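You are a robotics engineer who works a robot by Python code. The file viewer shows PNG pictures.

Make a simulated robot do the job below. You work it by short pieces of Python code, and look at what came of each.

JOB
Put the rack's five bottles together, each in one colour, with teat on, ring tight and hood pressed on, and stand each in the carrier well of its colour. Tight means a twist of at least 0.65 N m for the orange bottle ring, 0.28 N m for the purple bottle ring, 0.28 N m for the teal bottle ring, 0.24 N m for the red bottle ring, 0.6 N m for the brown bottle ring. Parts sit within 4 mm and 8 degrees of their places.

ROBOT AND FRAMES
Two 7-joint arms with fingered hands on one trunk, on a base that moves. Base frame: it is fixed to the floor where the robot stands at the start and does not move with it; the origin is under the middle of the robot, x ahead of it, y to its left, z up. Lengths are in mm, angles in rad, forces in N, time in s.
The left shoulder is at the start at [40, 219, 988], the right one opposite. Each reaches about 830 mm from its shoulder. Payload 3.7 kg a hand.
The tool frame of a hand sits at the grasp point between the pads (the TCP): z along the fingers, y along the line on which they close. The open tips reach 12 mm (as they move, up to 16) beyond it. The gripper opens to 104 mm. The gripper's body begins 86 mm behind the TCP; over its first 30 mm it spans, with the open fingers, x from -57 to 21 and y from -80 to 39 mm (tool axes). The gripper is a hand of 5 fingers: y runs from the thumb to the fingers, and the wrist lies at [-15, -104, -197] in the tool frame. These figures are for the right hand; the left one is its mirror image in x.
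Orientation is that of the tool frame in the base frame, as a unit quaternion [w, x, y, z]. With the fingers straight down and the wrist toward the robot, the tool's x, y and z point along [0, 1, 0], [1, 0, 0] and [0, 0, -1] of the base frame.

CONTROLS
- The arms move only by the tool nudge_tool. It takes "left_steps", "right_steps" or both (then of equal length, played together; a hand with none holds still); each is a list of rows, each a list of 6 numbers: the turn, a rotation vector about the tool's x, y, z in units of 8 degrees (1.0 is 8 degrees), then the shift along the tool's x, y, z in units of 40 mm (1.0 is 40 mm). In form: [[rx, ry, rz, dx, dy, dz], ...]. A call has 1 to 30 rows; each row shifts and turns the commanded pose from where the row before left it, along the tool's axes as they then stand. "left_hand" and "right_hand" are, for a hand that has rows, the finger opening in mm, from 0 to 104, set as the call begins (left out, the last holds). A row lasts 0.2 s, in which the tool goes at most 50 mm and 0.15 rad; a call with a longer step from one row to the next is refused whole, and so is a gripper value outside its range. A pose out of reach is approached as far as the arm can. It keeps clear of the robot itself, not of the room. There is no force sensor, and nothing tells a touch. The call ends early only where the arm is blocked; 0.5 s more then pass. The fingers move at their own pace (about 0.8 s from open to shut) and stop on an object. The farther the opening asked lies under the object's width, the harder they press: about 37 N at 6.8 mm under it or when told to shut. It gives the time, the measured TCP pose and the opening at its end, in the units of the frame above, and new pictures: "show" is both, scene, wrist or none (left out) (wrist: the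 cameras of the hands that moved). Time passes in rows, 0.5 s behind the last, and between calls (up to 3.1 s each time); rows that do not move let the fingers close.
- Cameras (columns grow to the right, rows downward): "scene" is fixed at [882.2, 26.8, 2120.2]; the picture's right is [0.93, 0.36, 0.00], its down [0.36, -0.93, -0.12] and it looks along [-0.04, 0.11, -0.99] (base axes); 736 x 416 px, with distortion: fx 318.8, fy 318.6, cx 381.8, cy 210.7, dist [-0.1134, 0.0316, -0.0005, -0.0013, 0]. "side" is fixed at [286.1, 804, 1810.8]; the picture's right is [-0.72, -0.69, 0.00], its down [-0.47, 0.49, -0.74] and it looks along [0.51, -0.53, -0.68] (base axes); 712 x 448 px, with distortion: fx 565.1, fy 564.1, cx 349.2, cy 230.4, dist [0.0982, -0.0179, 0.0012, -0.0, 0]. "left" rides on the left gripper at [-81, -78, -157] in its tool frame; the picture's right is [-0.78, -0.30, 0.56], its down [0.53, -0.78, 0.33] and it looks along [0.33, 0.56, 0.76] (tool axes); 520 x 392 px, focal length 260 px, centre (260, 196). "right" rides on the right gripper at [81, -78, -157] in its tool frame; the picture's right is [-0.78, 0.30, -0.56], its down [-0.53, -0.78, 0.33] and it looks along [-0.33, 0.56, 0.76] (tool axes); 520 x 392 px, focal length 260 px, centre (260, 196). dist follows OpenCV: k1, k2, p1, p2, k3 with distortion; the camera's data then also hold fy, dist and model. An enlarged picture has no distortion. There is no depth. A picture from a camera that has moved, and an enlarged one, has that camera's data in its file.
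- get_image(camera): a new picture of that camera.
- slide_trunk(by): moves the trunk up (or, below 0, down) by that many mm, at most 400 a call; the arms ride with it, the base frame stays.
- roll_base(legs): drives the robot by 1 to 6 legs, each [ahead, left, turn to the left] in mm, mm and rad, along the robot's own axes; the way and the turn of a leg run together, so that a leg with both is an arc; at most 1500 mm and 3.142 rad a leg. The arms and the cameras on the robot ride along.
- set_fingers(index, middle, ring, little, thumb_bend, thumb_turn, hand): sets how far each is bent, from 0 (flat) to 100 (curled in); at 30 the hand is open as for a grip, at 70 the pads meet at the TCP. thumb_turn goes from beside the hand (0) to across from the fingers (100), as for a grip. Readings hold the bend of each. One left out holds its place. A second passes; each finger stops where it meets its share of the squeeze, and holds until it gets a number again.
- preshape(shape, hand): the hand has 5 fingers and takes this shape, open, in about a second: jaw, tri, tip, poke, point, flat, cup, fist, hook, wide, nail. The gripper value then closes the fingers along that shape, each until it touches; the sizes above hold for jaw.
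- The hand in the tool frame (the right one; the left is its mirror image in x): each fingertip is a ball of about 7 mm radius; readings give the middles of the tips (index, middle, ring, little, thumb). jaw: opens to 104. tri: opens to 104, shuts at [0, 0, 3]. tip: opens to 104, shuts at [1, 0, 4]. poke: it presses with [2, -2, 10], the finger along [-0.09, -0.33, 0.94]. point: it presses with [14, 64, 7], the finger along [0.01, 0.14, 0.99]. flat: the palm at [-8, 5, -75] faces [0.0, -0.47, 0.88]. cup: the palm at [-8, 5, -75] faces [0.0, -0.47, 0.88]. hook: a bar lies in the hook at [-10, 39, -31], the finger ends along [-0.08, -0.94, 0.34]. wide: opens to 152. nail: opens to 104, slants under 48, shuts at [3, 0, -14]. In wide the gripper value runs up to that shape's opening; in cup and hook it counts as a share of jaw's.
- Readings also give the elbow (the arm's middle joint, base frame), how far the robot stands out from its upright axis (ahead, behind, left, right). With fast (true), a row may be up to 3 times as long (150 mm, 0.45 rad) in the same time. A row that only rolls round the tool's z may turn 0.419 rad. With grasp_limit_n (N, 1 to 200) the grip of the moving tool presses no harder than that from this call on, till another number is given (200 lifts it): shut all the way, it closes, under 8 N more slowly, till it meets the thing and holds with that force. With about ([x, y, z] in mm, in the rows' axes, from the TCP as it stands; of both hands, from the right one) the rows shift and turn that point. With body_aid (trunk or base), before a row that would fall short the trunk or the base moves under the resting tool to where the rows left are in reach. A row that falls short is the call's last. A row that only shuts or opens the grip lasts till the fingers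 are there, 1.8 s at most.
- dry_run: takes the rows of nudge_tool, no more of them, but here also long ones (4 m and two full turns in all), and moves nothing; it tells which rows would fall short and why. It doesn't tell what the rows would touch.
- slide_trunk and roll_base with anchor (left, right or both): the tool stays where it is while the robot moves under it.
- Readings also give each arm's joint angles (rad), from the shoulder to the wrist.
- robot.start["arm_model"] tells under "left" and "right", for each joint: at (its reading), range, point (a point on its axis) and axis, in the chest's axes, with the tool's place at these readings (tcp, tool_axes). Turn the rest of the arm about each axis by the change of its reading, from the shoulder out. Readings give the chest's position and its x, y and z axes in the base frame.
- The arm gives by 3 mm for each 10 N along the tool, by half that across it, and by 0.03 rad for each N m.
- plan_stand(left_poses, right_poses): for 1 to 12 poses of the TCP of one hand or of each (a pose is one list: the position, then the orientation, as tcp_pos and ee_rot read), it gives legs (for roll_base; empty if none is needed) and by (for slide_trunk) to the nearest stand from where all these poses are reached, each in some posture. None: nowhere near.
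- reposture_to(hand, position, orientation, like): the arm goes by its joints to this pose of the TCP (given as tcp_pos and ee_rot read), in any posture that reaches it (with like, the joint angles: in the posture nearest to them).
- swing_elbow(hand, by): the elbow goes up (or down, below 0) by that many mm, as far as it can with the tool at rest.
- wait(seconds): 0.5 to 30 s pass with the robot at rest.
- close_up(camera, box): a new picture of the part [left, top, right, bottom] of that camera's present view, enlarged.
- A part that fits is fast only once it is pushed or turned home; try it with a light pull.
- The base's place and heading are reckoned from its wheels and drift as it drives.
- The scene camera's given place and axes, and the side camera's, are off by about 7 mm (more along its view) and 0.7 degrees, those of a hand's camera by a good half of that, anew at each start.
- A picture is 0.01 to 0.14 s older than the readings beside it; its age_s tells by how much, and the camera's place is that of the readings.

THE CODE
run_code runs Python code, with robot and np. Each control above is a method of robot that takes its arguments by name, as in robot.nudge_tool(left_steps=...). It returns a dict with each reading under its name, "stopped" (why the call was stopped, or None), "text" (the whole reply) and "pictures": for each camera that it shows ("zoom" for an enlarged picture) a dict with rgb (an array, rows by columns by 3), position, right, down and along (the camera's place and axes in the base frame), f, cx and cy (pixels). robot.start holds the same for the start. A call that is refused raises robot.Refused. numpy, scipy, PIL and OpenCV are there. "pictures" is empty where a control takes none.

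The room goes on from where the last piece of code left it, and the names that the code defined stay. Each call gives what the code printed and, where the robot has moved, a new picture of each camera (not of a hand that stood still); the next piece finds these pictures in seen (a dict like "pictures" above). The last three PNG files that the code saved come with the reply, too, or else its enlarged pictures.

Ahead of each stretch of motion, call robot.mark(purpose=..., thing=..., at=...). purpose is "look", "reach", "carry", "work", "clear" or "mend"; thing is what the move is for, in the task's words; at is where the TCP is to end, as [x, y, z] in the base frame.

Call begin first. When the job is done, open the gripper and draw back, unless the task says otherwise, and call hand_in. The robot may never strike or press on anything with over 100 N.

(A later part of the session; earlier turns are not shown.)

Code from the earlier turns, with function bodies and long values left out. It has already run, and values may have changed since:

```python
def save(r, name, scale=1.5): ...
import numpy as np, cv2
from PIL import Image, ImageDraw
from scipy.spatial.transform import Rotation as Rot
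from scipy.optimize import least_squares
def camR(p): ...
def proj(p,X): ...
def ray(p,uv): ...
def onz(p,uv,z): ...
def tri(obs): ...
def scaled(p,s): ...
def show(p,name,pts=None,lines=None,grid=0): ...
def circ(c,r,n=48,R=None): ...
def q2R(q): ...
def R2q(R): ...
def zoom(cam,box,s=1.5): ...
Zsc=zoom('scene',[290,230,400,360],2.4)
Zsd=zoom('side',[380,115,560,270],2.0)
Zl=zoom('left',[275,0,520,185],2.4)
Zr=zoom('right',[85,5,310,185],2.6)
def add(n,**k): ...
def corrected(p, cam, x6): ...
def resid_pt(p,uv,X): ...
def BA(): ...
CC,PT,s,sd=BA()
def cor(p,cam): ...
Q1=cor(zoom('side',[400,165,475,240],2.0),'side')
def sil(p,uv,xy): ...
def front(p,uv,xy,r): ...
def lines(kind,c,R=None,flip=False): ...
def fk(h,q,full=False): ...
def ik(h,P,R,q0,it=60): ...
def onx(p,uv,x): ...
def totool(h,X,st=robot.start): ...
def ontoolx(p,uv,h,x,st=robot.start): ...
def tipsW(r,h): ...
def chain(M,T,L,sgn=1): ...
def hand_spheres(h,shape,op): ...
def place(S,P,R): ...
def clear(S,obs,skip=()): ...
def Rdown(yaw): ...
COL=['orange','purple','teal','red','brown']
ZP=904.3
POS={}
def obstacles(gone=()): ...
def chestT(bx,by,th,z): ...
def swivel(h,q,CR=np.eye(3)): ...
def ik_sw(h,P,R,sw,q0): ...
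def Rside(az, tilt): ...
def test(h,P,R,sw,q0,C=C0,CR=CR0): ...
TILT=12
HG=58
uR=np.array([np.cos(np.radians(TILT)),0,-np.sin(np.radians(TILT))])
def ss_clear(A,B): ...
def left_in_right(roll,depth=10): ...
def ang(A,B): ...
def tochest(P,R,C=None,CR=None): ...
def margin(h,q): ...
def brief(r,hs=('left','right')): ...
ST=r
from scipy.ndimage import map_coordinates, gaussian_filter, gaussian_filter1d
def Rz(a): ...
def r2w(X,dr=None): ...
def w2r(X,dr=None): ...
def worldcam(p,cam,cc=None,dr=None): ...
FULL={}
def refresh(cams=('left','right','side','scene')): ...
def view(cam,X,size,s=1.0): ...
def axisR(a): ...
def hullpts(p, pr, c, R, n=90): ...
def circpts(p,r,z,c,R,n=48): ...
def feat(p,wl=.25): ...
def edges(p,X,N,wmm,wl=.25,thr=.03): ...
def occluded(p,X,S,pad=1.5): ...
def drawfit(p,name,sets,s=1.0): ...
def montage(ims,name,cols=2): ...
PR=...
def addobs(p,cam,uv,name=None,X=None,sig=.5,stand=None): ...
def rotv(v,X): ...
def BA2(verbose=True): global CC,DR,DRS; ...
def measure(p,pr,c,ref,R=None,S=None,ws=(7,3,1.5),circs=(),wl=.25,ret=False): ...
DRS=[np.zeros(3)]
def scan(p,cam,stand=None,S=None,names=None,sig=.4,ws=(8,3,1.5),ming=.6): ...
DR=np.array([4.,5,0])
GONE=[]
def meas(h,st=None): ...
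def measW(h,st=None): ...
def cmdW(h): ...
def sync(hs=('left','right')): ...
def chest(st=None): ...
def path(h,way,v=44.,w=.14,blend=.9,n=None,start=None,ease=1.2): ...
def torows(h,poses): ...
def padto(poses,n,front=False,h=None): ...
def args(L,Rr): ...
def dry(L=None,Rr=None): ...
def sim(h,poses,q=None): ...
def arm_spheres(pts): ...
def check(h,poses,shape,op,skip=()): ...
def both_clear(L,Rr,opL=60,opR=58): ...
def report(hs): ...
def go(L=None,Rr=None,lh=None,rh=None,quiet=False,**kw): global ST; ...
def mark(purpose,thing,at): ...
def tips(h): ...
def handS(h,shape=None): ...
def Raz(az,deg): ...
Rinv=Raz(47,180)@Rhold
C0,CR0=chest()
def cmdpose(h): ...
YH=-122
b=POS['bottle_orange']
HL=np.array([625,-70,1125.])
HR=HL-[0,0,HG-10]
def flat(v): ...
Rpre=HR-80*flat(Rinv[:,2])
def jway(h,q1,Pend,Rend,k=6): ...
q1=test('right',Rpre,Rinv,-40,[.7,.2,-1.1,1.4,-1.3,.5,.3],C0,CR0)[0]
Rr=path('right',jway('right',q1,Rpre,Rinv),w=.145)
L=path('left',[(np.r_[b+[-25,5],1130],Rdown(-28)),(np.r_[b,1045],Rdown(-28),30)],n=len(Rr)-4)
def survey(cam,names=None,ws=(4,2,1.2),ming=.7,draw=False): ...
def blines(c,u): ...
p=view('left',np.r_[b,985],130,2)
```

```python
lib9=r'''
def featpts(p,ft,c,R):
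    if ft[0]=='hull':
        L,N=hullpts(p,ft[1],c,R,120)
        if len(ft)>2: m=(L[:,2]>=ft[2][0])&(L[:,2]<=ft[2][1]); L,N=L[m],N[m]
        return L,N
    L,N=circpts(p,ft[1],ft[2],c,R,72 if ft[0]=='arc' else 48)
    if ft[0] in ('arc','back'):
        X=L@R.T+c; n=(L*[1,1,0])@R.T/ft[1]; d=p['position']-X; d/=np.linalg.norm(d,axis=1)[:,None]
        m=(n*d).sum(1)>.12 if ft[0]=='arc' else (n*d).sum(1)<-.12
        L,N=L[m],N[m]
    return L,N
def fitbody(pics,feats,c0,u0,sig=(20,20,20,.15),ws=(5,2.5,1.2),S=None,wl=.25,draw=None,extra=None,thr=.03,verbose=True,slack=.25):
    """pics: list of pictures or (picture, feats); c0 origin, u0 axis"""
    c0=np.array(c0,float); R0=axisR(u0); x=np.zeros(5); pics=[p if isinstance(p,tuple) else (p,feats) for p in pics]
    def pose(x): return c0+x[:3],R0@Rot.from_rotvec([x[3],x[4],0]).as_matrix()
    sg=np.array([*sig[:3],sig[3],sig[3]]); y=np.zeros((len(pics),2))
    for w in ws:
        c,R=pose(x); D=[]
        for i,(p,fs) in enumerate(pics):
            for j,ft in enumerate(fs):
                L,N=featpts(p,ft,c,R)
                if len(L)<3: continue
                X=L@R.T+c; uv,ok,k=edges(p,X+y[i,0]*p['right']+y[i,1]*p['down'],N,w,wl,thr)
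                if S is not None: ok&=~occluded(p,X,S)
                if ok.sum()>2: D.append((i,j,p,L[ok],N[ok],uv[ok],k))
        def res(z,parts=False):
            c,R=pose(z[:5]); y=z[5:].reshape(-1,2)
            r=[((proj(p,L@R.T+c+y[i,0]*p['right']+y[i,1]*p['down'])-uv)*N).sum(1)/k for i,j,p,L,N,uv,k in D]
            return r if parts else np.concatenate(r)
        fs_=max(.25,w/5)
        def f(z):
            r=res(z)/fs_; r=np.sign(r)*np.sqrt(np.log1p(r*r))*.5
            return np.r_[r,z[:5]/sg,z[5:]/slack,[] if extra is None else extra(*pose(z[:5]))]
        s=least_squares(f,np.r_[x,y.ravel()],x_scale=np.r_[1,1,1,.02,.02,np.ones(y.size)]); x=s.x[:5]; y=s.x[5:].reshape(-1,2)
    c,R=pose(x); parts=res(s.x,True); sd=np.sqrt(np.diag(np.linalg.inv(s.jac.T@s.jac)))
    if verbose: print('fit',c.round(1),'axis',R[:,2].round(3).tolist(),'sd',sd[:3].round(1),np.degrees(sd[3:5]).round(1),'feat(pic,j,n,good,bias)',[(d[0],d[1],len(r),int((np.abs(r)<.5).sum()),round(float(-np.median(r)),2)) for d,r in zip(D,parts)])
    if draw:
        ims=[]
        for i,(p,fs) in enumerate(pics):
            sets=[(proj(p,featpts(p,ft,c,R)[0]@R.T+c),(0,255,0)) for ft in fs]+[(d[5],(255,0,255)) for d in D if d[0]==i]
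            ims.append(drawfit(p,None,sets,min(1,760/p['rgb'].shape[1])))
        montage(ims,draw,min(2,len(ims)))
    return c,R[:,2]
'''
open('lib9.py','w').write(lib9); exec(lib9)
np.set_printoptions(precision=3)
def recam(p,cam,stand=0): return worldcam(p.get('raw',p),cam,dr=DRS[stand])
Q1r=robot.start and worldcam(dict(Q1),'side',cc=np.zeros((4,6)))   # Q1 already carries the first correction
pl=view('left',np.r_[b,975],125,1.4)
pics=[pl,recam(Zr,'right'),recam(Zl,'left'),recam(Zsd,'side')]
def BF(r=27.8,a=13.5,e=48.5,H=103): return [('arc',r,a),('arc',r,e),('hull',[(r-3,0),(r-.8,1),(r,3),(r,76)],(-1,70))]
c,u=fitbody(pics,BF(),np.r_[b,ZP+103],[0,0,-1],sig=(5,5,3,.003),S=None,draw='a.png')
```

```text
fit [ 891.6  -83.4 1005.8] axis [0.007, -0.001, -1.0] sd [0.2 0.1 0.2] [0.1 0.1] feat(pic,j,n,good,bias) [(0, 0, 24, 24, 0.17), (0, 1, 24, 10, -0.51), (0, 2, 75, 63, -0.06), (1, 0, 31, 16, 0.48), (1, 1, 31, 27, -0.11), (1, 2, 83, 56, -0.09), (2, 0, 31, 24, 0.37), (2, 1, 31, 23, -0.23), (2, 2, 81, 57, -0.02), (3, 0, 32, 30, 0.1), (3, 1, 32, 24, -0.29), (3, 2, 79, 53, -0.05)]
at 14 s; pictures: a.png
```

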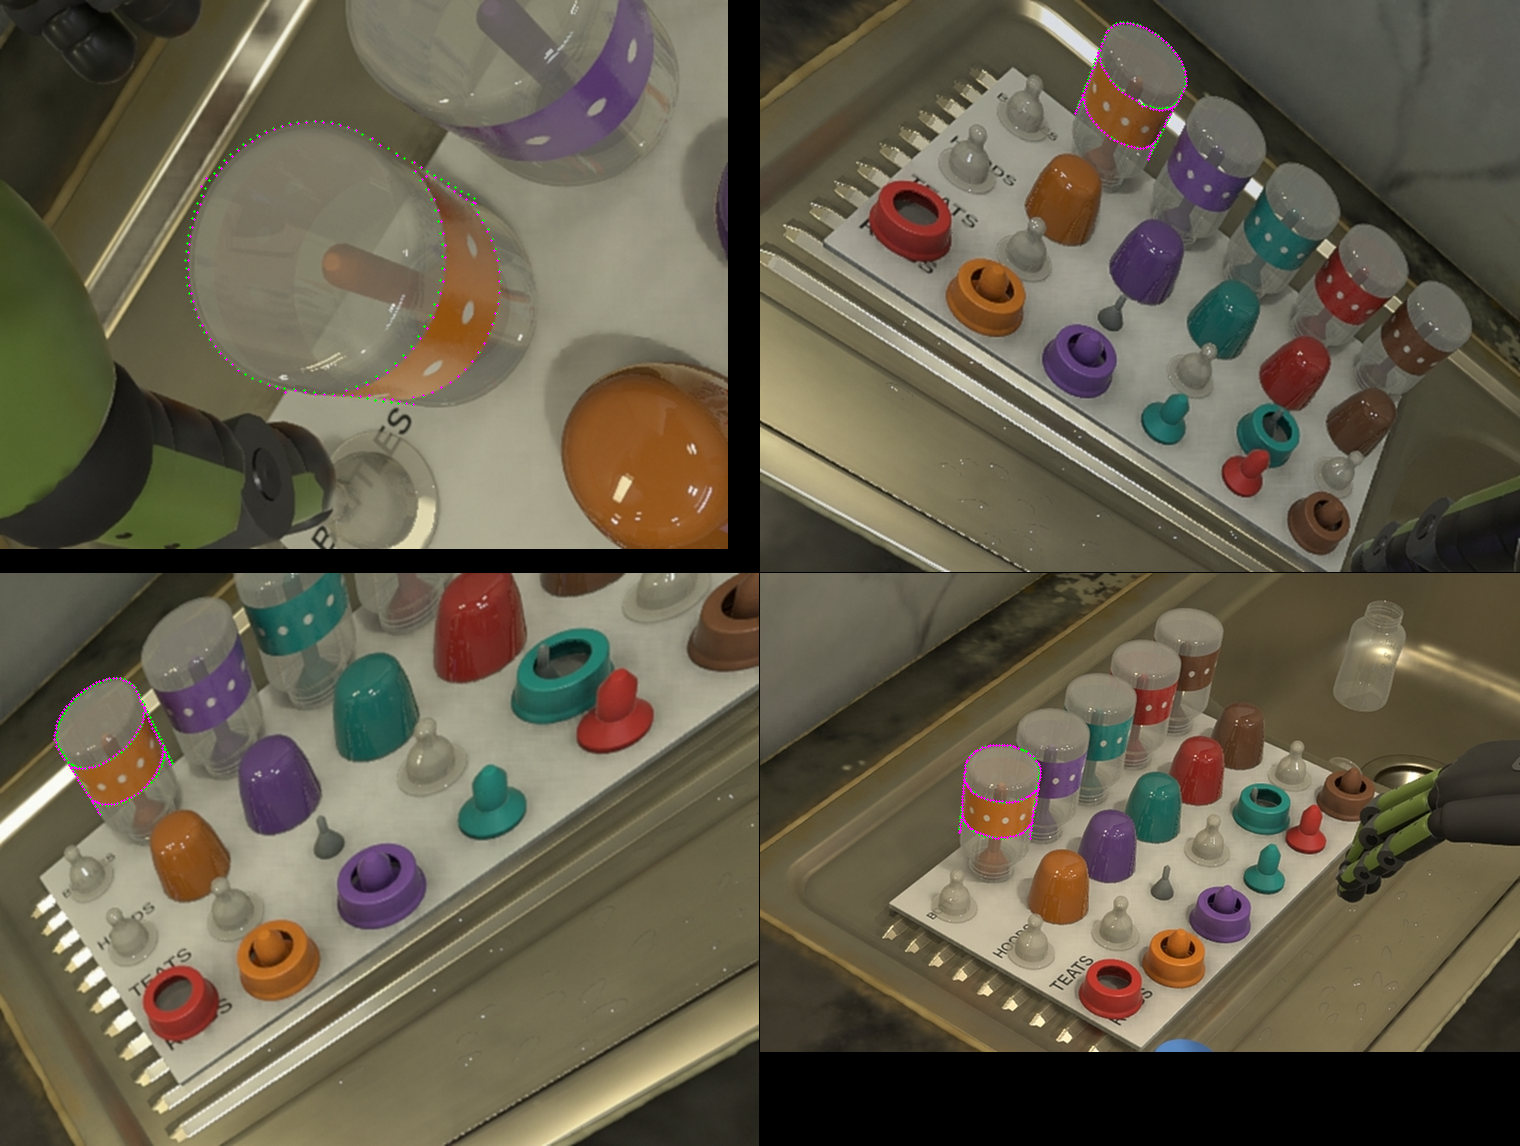

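```python
def updpos():
    global ZP
    ZP=np.mean([PT['C1'][2],PT['C2'][2]])
    for c in COL:
        POS['hood_'+c]=PT['H'+c][:2].copy(); POS['ring_'+c]=PT['R'+c][:2].copy(); POS['hpeg_'+c]=POS['hood_'+c].copy()
        POS['bottle_'+c]=POS['hood_'+c]+[64.0,1.8]; POS['bpeg_'+c]=POS['bottle_'+c].copy()
        POS['tpeg_'+c]=POS['hood_'+c]+[-52.6,-1.5]; POS['rpeg_'+c]=POS['hood_'+c]+[-104.7,-3.0]
    for i in range(1,6): POS['teat_%d'%i]=PT['T%d'%i][:2].copy()
updpos(); print(ZP,{k:v.round(1).tolist() for k,v in POS.items() if 'orange' in k or 'teat' in k},PT['Rorange'],PT['Horange'])
def bias(h):
    P,R=measW(h); p,r=cmdW(h); return P-p
def hold(h,n=1): return [cmdW(h)]*n
b=np.array([891.4,-83.5]); G=np.r_[b,996]-bias('left')*.7
L=path('left',[(G,Rdown(-28),20)]); check('left',L,'tri',76,skip=['bottle_orange'])
mark('reach','orange bottle',G); go(L)
go(hold('left'),lh=0,grasp_limit_n=14); print(tips('left'),ST['left_bend'])
refresh(['left']); p=view('left',measW('left')[0],130,1.6); show(p,'a.png',pts=r2w(tipsW(ST,'left')),lines=blines(np.r_[b,1005.8],[0,0,-1]))
```

```text
902.8061955235282 {'bottle_orange': [891.4, -83.3], 'hood_orange': [827.4, -85.1], 'ring_orange': [722.4, -88.1], 'bpeg_orange': [891.4, -83.3], 'hpeg_orange': [827.4, -85.1], 'rpeg_orange': [722.7, -88.1], 'tpeg_orange': [774.8, -86.6], 'teat_1': [883.4, -25.1], 'teat_2': [808.6, -25.6], 'teat_3': [774.7, -86.5], 'teat_4': [778.3, -218.6], 'teat_5': [781.7, -350.1]} [722.406 -88.146 923.674] [827.425 -85.145 926.434]
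left 4 rows; clear (13.1, 'bottle_purple', 2) over top 80 arm 80.3 ik err 0.000 margin 0.86 q [ 1.46  0.76 -1.45  1.1   1.06 -1.07  0.75] elbow [ 662.  234. 1195.]
t 15.3 stopped None chest z 1219.7
  left [891.9 -85.  995.5] err [ 1.2 -0.7 -0.6] rot err mrad [ 0.  7. -2.] grip 77.5 q [ 1.45  0.76 -1.43  1.1   1.05 -1.08  0.74] elbow [ 662.  234. 1192.]
t 17.0 stopped None chest z 1219.7
  left [892.  -85.1 995.5] err [ 1.3 -0.8 -0.6] rot err mrad [ 0.  7. -2.] grip 49.6 q [ 1.45  0.76 -1.43  1.1   1.05 -1.08  0.74] elbow [ 662.  234. 1192.]
[[ -9.3  28.8   4.9]
 [  9.1  28.6   5.2]
 [ 25.2  -6.5 -54.4]
 [ 36.3  -8.2 -62.3]
 [  0.2 -37.2   3.3]] [53.0, 53.0, 95.0, 96.0, 48.0, 100.0]
at 17 s; pictures: scene, left, side, a.png
```

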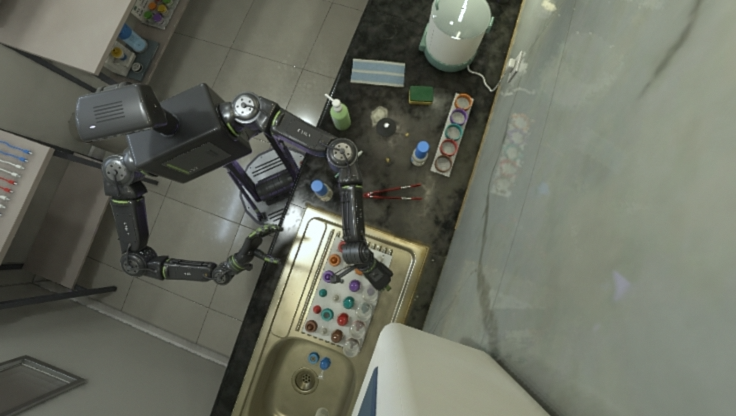

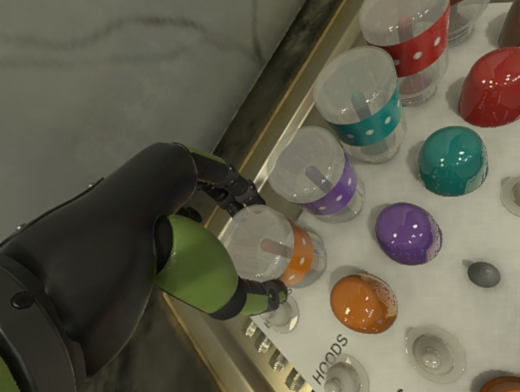

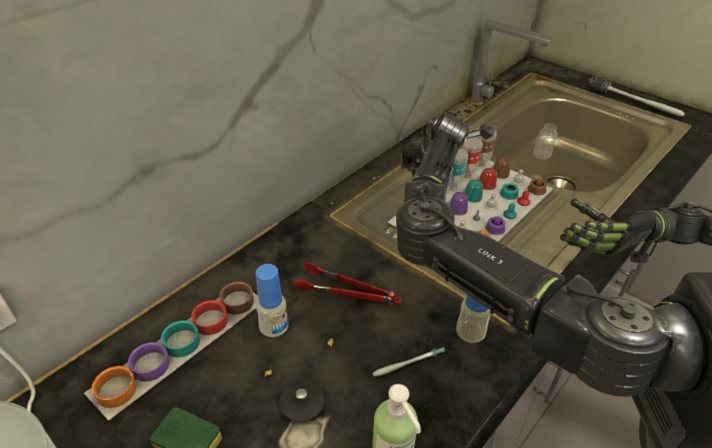

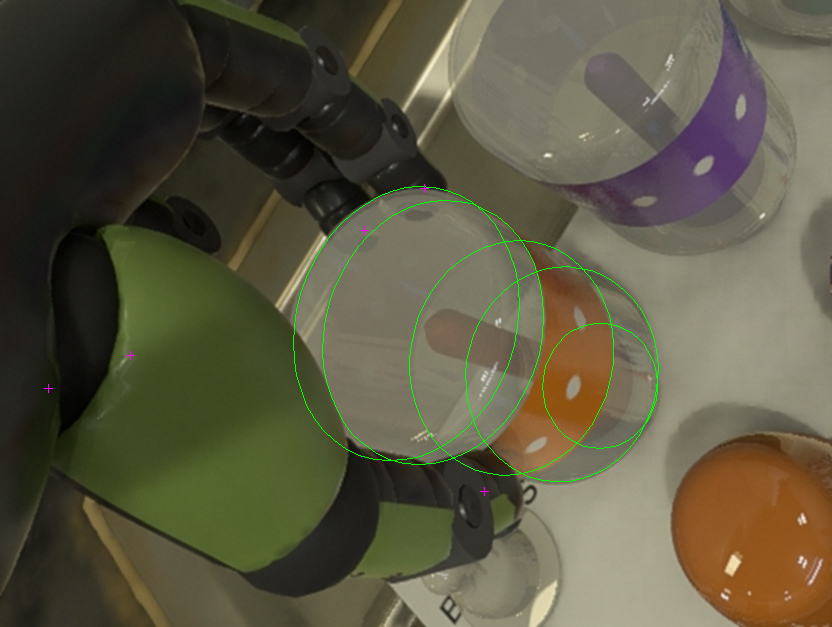

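```python
GONE.append('bottle_orange')
P,R=cmdW('left')
L=path('left',[(P+[0,0,25],R,18),(P+[0,0,108],R,36),(HL,Rdown(YH))],w=.145); check('left',L,'tri',50); both_clear(L,None,50,90)
if dry(L):
    mark('carry','orange bottle',HL); go(L); print(tips('left'))
    refresh()
    P,R=measW('left'); S=np.vstack([handS('left'),handS('right')])
    pics=[view('left',P-[0,0,20],130,1.3),view('right',P-[0,0,35],150,1.3),view('side',P-[0,0,35],150),view('scene',P-[0,0,35],150)]
    c,u=fitbody(pics[:2],BF(a=13.8,e=48.1),P+R@[0,-3.5,-10],[0,0,-1],sig=(5,5,5,.06),S=S,draw='a.png')
    print('in hand',R.T@(c-P),R.T@u)
```

```text
left 17 rows; clear (11.4, 'bottle_purple', 0) over top 86 arm 81.0 ik err 0.001 margin 0.62 q [ 1.53  0.91 -1.17  1.66  1.93 -1.39 -0.56] elbow [ 663.  283. 1218.]
between hands min 59 at 16
dry: every row is in reach
t 20.9 stopped None chest z 1220.5
  left [ 624.6  -69.6 1125.5] err [-0.4  0.4  0.5] rot err mrad [-1.  4. -2.] grip 46.2 q [ 1.52  0.91 -1.16  1.67  1.92 -1.39 -0.56] elbow [ 663.  284. 1218.]
[[ -8.9  28.1   4.3]
 [  8.9  28.1   3.9]
 [ 24.9  -5.1 -66.1]
 [ 36.7  -5.6 -70. ]
 [  0.  -34.9   3.3]]
fit [ 625.3  -69.2 1136.5] axis [0.017, -0.009, -1.0] sd [0.3 0.3 0.4] [0.3 0.3] feat(pic,j,n,good,bias) [(0, 0, 18, 18, 0.07), (0, 1, 23, 20, -0.17), (0, 2, 46, 40, -0.09), (1, 0, 14, 6, 0.63), (1, 1, 29, 21, -0.1), (1, 2, 43, 19, -0.45)]
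in hand [  0.351  -0.716 -11.011] [ 0.022 -0.004  1.   ]
at 21 s; pictures: scene, left, side, a.png
```

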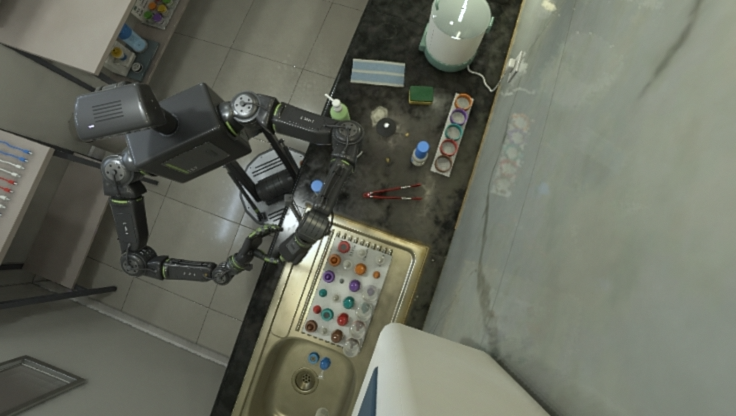

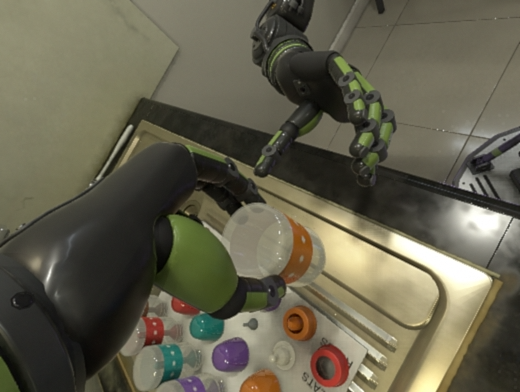

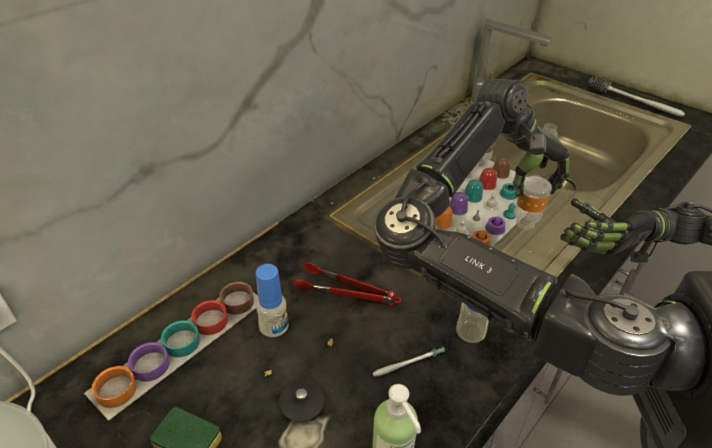

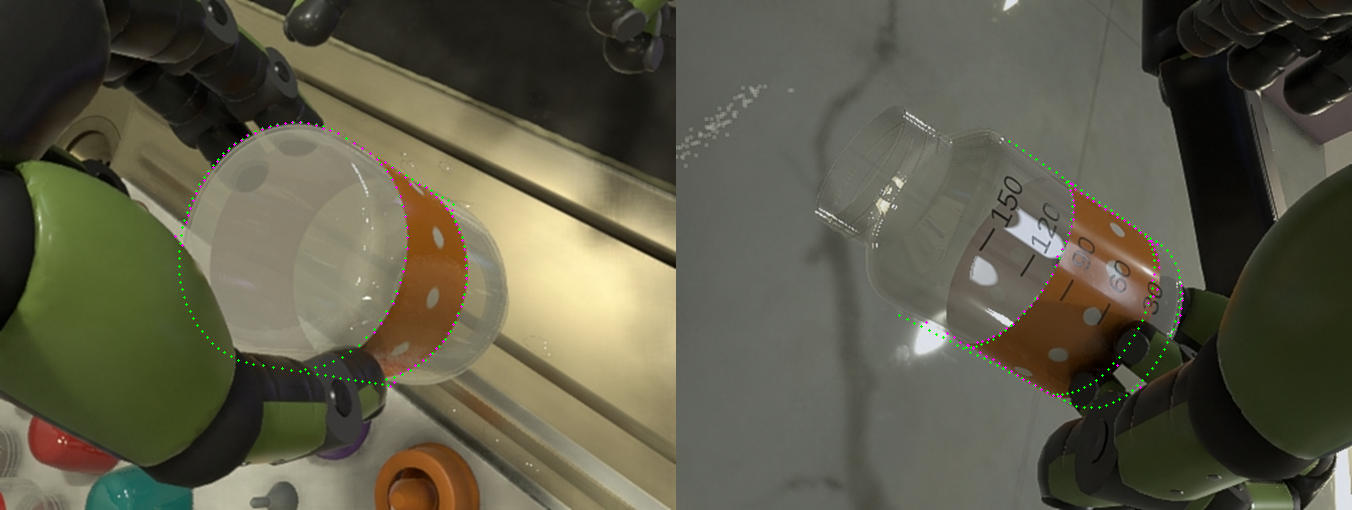

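```python
Z0=-4.
def Ralign(R,a,b):
    ax=np.cross(a,b); s=np.linalg.norm(ax); return Rot.from_rotvec(ax/s*np.arcsin(s)).as_matrix()@R if s>1e-9 else R
RR=Ralign(Rinv,Rinv@uR,u); G=c+u*HG-RR[:,2]*Z0-bias('right')
Rr=path('right',[(G,RR,28)]); check('right',Rr,'jaw',90); both_clear(None,Rr,50,90)
mark('reach','orange bottle',G)
if dry(None,Rr):
    go(None,Rr); go(None,hold('right'),rh=0,grasp_limit_n=200); report(['left']); print(tips('right'),ST['right_bend'],tips('left'))
```

```text
right 5 rows; clear (114.2, 'blueB', 4) over top 29 arm 302.4 ik err 0.001 margin 0.65 q [ 1.14  0.24 -1.46  1.29 -0.04  0.78 -0.49] elbow [ 195. -287. 1093.]
between hands min 28 at 4
dry: every row is in reach
t 22.4 stopped None chest z 1222.2
  right [ 630.6  -68.3 1079.4] err [-0.5 -0.1 -0.2] rot err mrad [ 3. -0. -2.] grip 90.4 q [ 1.13  0.25 -1.45  1.3  -0.05  0.78 -0.48] elbow [ 189. -288. 1091.]
t 24.5 stopped None chest z 1222.2
  right [ 631.   -67.9 1079.1] err [-0.1  0.3 -0.5] rot err mrad [ 3. -0. -2.] grip 48.0 q [ 1.13  0.25 -1.45  1.3  -0.05  0.78 -0.48] elbow [ 188. -290. 1093.]
t 24.5 stopped None chest z 1222.2
  left [ 624.6  -69.4 1125.8] err [-0.4  0.6  0.8] rot err mrad [-1.  4. -2.] grip 45.8 q [ 1.52  0.91 -1.16  1.67  1.92 -1.39 -0.55] elbow [ 660.  284. 1221.]
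[[  6.1  32.6   3.8]
 [-12.   33.2   4.2]
 [-26.3  34.5   0.6]
 [-42.3  30.1 -12.5]
 [  0.5 -29.6   2.8]] [51.0, 50.0, 50.0, 54.0, 53.0, 100.0] [[ -8.7  29.2   3.6]
 [  9.2  29.1   4. ]
 [ 24.9  -5.1 -66.1]
 [ 36.7  -5.6 -70. ]
 [  0.  -34.6   3.1]]
at 24 s; pictures: scene, right, side
```

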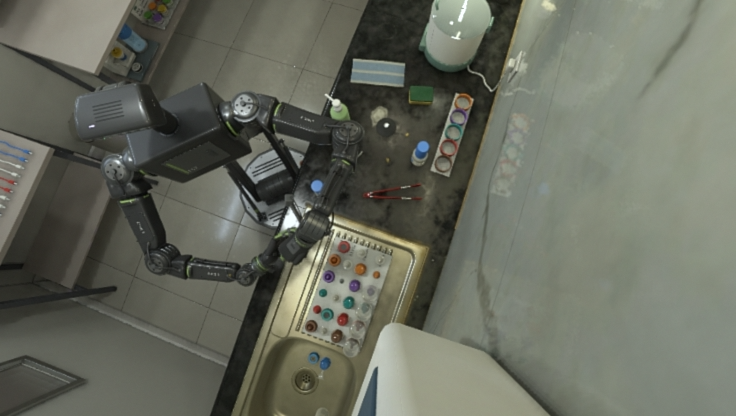

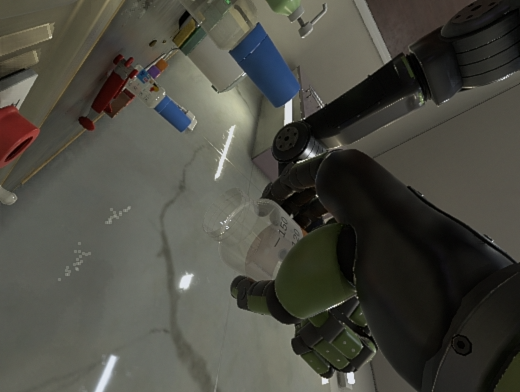

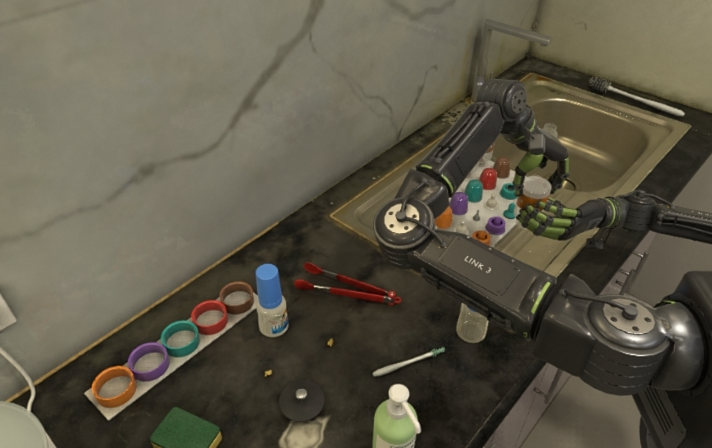

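```python
P,R=cmdW('left')
L=hold('left')+path('left',[(P+[6,4,42],R,26)])
mark('clear','orange bottle',L[-1][0]); go(L,lh=72); print(tips('right'),ST['right_bend'])
refresh()
P,R=measW('right'); S=np.vstack([handS('left'),handS('right')])
pl=view('left',c+u*30,130,1.3); pr=view('right',c+u*75,110,1.3)
c,u=fitbody([(pl,BF(a=13.8,e=48.1)),(pr,[('hull',[(27.8,3),(27.8,74)],(45,72)),('arc',27.8,48.1)])],None,c,u,sig=(5,5,5,.06),S=S,draw='a.png')
print('in hand',R.T@(c+u*HG-P),R.T@u,uR)
pd=view('left',[610,-90,900],230,2.2); show(pd,'b.png',grid=100)
pd2=worldcam(Zsd,'side'); Image.fromarray(pd2['rgb'][450:,900:]).resize((1048,896),Image.LANCZOS).save('c.png')
```

```text
t 26.4 stopped None chest z 1222.2
  left [ 630.8  -67.4 1167.6] err [-0.2 -1.4  0.6] rot err mrad [-1.  4.  0.] grip 73.1 q [ 1.59  0.88 -1.12  1.6   1.96 -1.49 -0.54] elbow [ 660.  273. 1236.]
[[  4.9  31.8   4.7]
 [-11.8  32.1   4.2]
 [-28.4  32.3  -0.7]
 [-42.7  28.2 -12.3]
 [  1.7 -26.9   3. ]] [51.0, 51.0, 51.0, 56.0, 55.0, 100.0]
fit [ 626.9  -71.6 1136. ] axis [-0.035, 0.032, -0.999] sd [0.3 0.3 0.4] [0.4 0.3] feat(pic,j,n,good,bias) [(0, 0, 25, 25, -0.01), (0, 1, 6, 6, -0.1), (0, 2, 67, 57, 0.0), (1, 0, 10, 9, 0.07), (1, 1, 3, 3, -0.44)]
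in hand [-0.544  0.18  -6.464] [ 0.968  0.053 -0.243] [ 0.978  0.    -0.208]
at 26 s; pictures: scene, right, left, side, a.png, b.png, c.png
```

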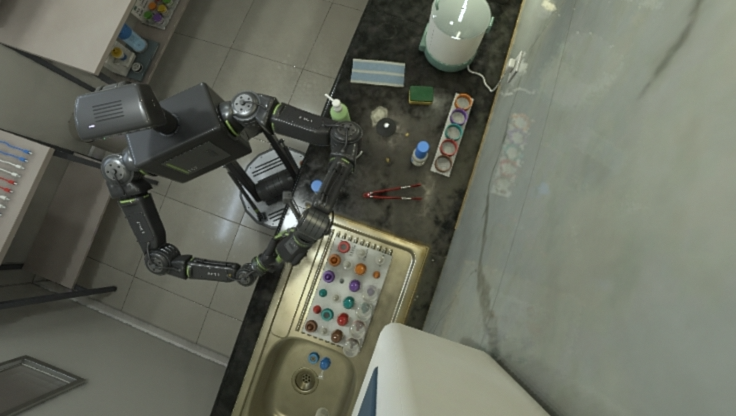

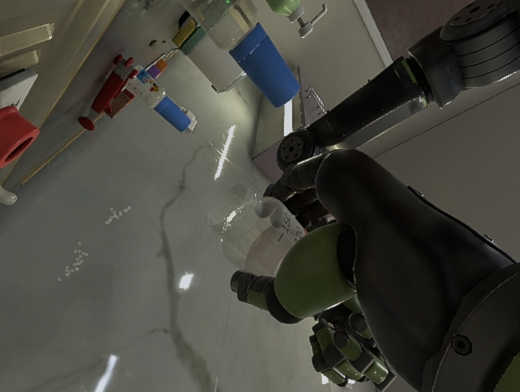

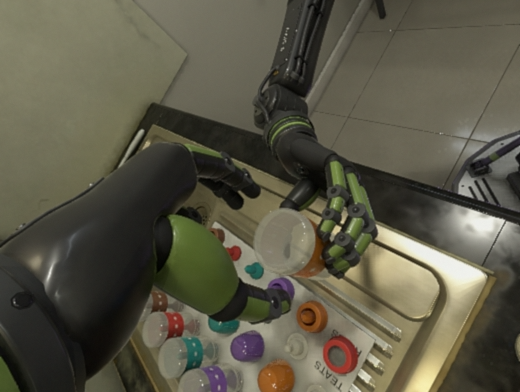

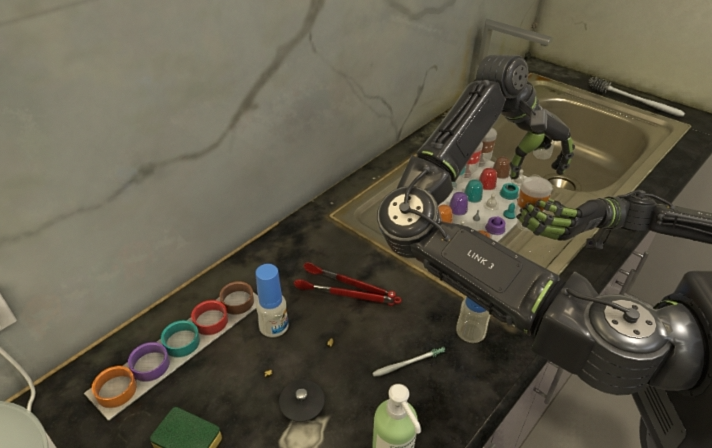

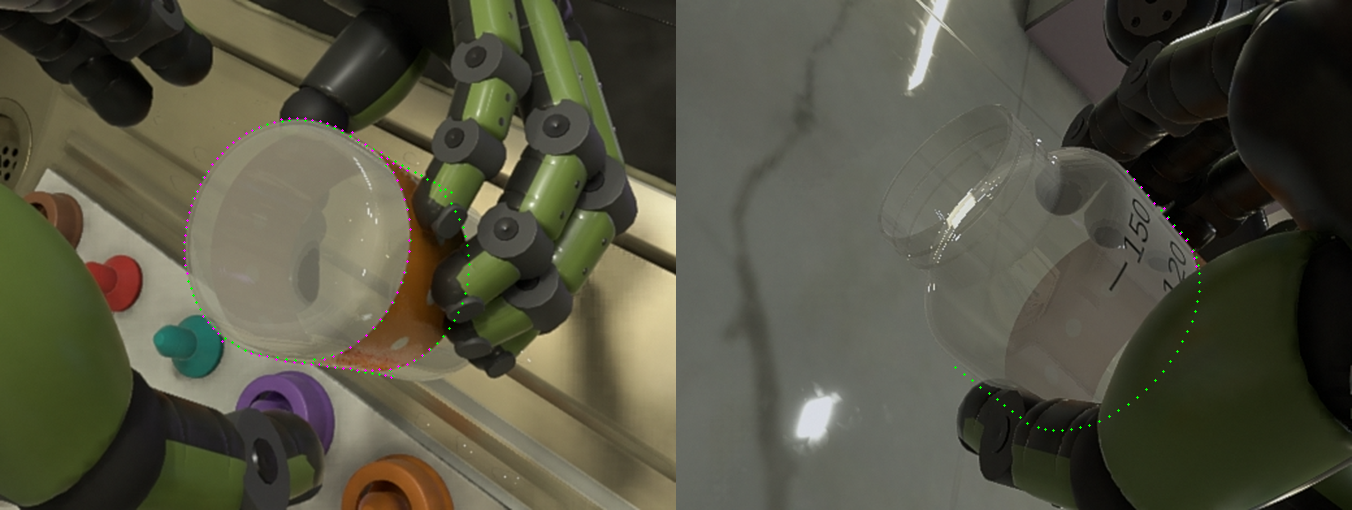

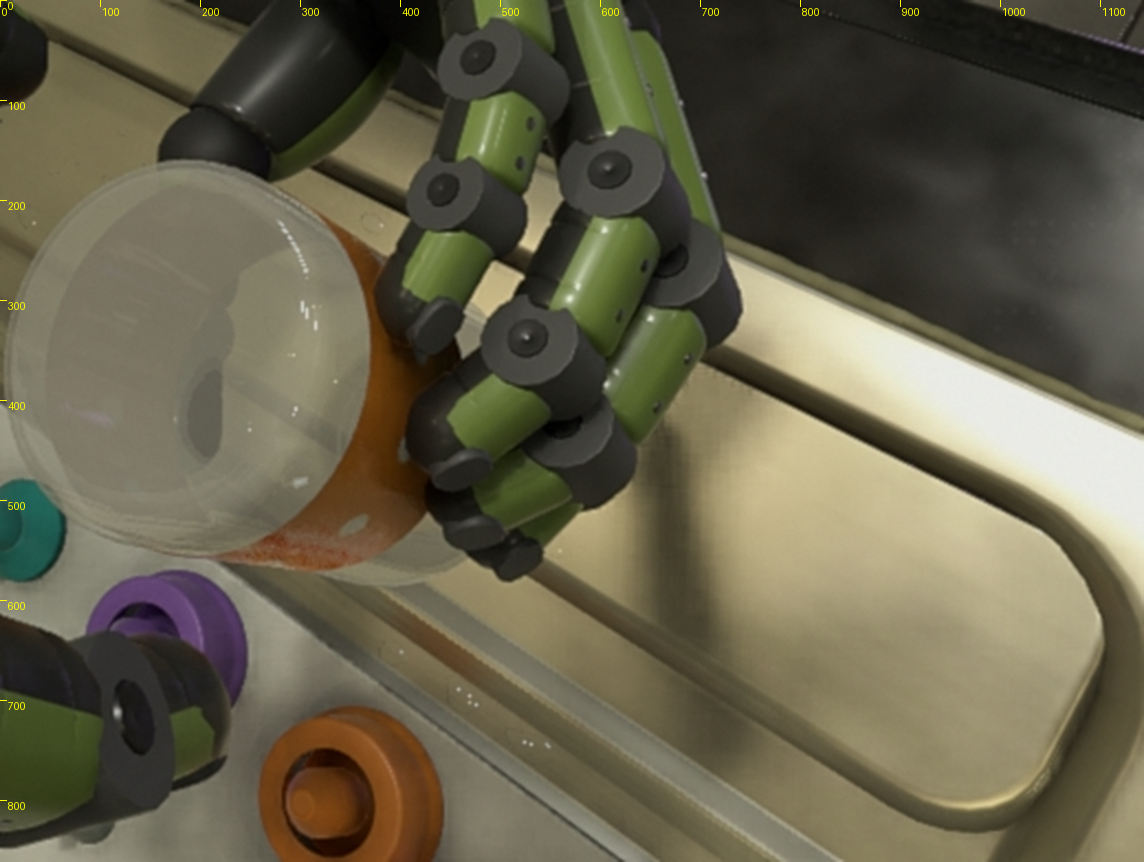

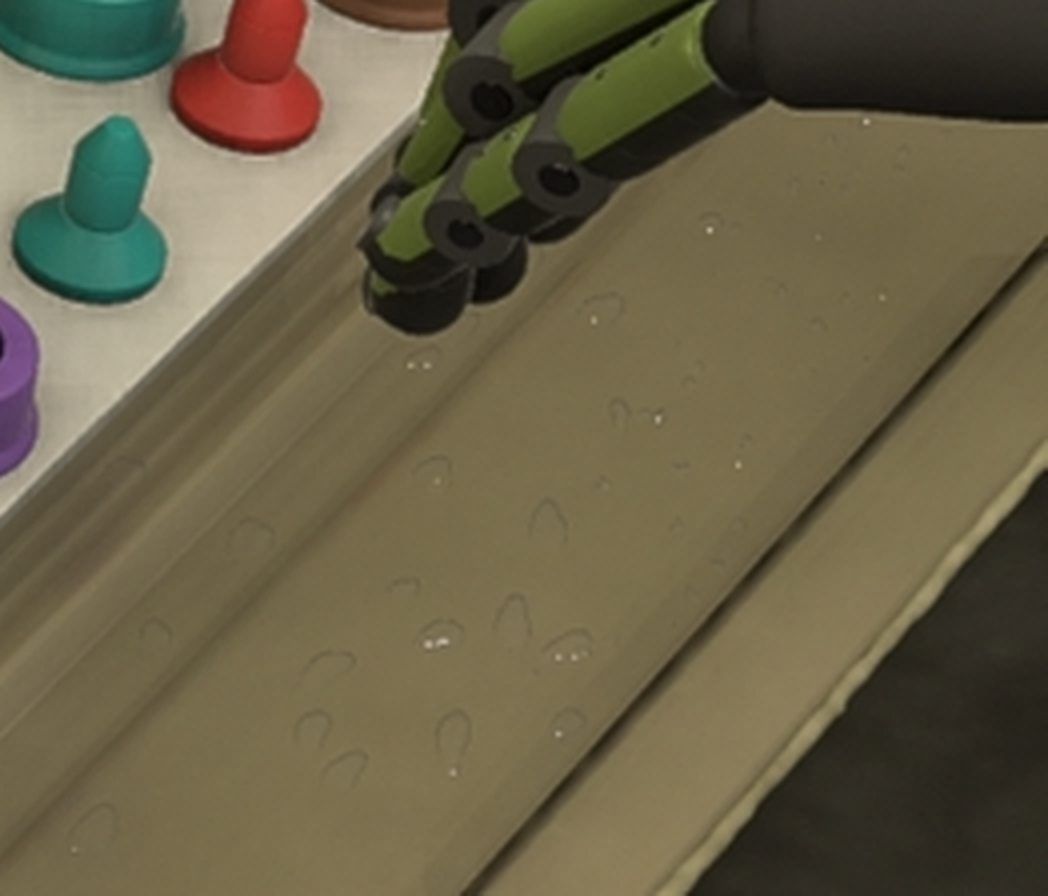

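```python
BH={'c':R.T@(c-P),'u':R.T@u}   # bottle base and axis in the right tool frame
def ortho(p,x0,x1,y0,y1,z,res=.25):
    xs=np.arange(x0,x1,res); ys=np.arange(y0,y1,res); X,Y=np.meshgrid(xs,ys,indexing='ij')
    uv=proj(p,np.stack([X.ravel(),Y.ravel(),np.full(X.size,z)],1))
    return np.stack([map_coordinates(p['rgb'][...,k].astype(float),[uv[:,1],uv[:,0]],order=1).reshape(X.shape) for k in range(3)],2)
def enh(I,g=9):
    G=I.mean(2); return np.clip(128+g*(gaussian_filter(G,1)-gaussian_filter(G,10))*110/(gaussian_filter(G,10)+10),0,255).astype(np.uint8)
views=[recam(Zsd,'side'),recam(Zl,'left'),recam(Zr,'right'),recam(Zsc,'scene')]
ims=[Image.fromarray(enh(ortho(p,560,690,-280,-80,897,.27))).convert('RGB') for p in views]
for im in ims:
    d=ImageDraw.Draw(im)
    for k in range(0,800,100): d.text((k,2),str(k),fill=(255,255,0)); d.text((2,k),str(k),fill=(255,255,0))
montage(ims,'a.png',2); print(ims[0].size)
```

```text
(741, 482)
at 26 s; pictures: a.png
```

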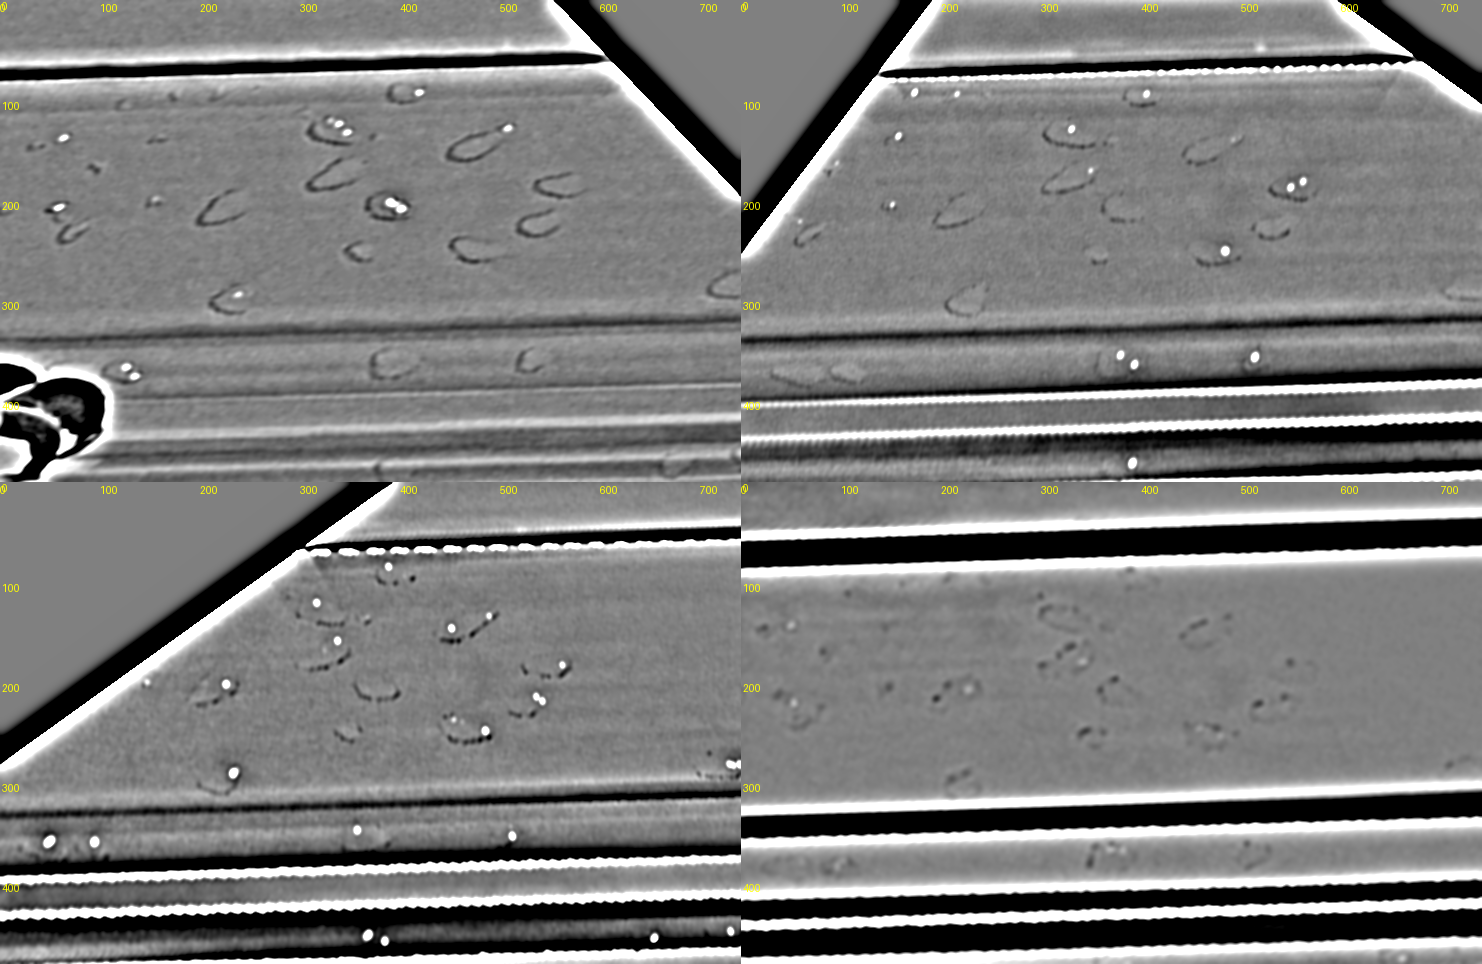

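```python
def yawscan(n,gz,op,yaws=range(-135,61,15)):
    o=obstacles(GONE+[n]); S=hand_spheres('left','tri',op)
    print(n,[(y,round(clear(place(S,np.r_[POS[n],ZP+gz],Rdown(y)),o)[0])) for y in yaws])
yawscan('teat_3',16,36)
ZB=894.
def holdpose(Wxy,z,az=75):
    R=Rside(az,TILT); R=Ralign(R,R@BH['u'],np.array([0,0,1.])); return np.r_[Wxy,z]-R@BH['c'],R
W=np.array([608.5,-10]); Ph,Rh=holdpose(W,ZB+7)
P0,R0=cmdW('right'); way=[]
for a in (150,120,90,60,30):
    t=(180-a)/180; Ra=Raz(47,a)@Rh
    corr=Rot.from_rotvec(Rot.from_matrix(R0@(Raz(47,180)@Rh).T).as_rotvec()*(1-t)).as_matrix()
    P=P0+(Ph-P0)*t; P[2]=P0[2]+(Ph[2]-P0[2])*max(0,(t-.3)/.7)**1.2; way.append((P,corr@Ra))
Rr=path('right',way+[(Ph,Rh)],w=.147); check('right',Rr,'jaw',50)
T=POS['teat_3']; P,R=cmdW('left')
L=path('left',[(np.r_[T+[-20,5],1150],Rdown(-112)),(np.r_[T,975],Rdown(-102),30)],n=18); check('left',L,'tri',38); both_clear(L,Rr,40,50)
def botS(P,R): return np.array([[*(P+R@(BH['c']+BH['u']*s)),28] for s in (15,35,55,75,90)])
print(min(ss_clear(botS(*r),place(hand_spheres('left','tri',72),*l)) for l,r in list(zip(padto(L,len(Rr)),Rr))), min((botS(*r)[:,2]-28).min() for r in Rr[:-4]))
dry(L,Rr)
```

```text
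teat_3 [(-135, -2), (-120, 6), (-105, 5), (-90, 3), (-75, 0), (-60, -7), (-45, -8), (-30, -12), (-15, -14), (0, -14), (15, -12), (30, -12), (45, -4), (60, 5)]
right 23 rows; clear (51.2, 'ring_orange', 21) over top 10 arm 248.4 ik err 0.001 margin 0.04 q [ 0.77  0.16 -1.2   1.37 -1.21  0.41 -2.96] elbow [ 171. -227. 1002.]
left 18 rows; clear (28.6, 'teat_3', 17) over top 58 arm 74.1 ik err 0.001 margin 0.50 q [ 1.28  0.83 -1.22  1.18  1.77 -1.13 -0.77] elbow [ 660.  264. 1163.]
between hands min 52 at 0
19.307518665477765 923.1952845190568
dry: every row is in reach
at 26 s; pictures: scene, side
```

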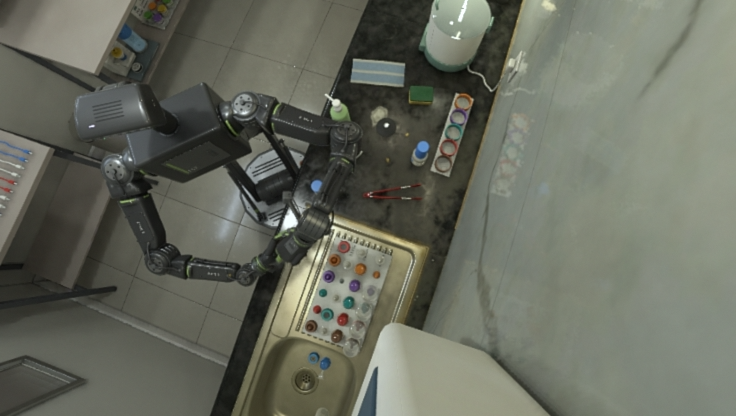

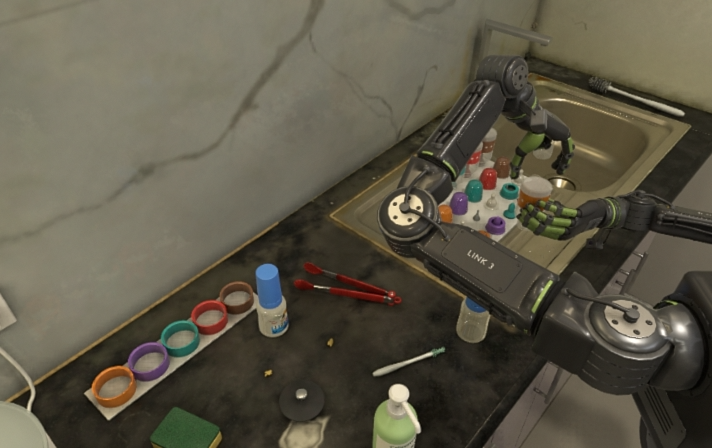

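```python
L=path('left',[(np.r_[T+[-20,5],1150],Rdown(-116)),(np.r_[T,972],Rdown(-114),30)],n=18)
mark('carry','orange bottle',Ph); go(L,Rr,lh=38); print(tips('right'),tips('left'))
survey('left'); survey('right'); e=BA2(); updpos()
P,R=measW('right'); S=np.vstack([handS('left'),handS('right')]); c=P+R@BH['c']; u=R@BH['u']
refresh()
pr=view('right',c+u*80,100,2); show(pr,'a.png',lines=blines(c,u),grid=100)
pl=view('left',PT['T3']-[0,0,15],90,2); show(pl,'b.png',pts=[PT['T3']],lines=[circ(np.r_[POS['teat_3'],ZP+1.5],17.8)],grid=100)
```

```text
t 31.6 stopped None chest z 1218.3
  left [774.9 -85.2 972.7] err [0.2 1.3 0.7] rot err mrad [ 4.  7. -2.] grip 37.9 q [ 1.31  0.76 -1.2   1.01  1.87 -1.28 -1.06] elbow [ 655.  239. 1161.]
  right [610.7   0.4 962.1] err [0.6 4.1 4.2] rot err mrad [-5. -3. -2.] grip 19.4 q [ 0.8   0.17 -1.24  1.4  -1.23  0.38 -2.91] elbow [ 169. -233. 1007.]
[[  4.8   8.1   0.3]
 [-11.3   9.   -0.3]
 [-27.5  11.5  -1. ]
 [-41.9  25.  -12. ]
 [  0.   -7.   -1. ]] [[ -8.1  26.7   4.2]
 [  9.5  25.7   3.5]
 [ 25.1  -7.1 -55. ]
 [ 36.6  -8.  -60.6]
 [  0.3 -26.8   2.7]]
left [('Rorange', -1.7, -1.6), ('Rpurple', -1.8, -1.8), ('Rred', -1.6, -1.6)]
right [('Rpurple', -1.9, 0.3), ('Hpurple', -2.6, 0.2)]
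scene [ 0.43  0.04 -0.29] [ -9.1   2.2 -11.9] sd [0.14 0.16 0.11] [3.2 2.8 1.8] rms 0.61
side [ 0.09 -0.48 -0.17] [-6.1 -0.3 -0.4] sd [0.1  0.1  0.11] [2.1 2.  2.4] rms 0.36
left [ 0.47 -0.07  0.05] [ 4.2  0.8 -1. ] sd [0.08 0.09 0.09] [0.6 0.6 0.7] rms 0.47
right [ 0.12  0.07 -0.24] [ 0.7 -1.7 -1. ] sd [0.1  0.09 0.08] [0.8 0.7 0.8] rms 0.61
drift [3.525 2.635] 0.0043
outliers [('Rteal', 'right', np.int64(0), [3.2, 1.3]), ('Rbrown', 'right', np.int64(0), [0.3, 2.5])]
at 32 s; pictures: scene, right, left, side, a.png, b.png
```

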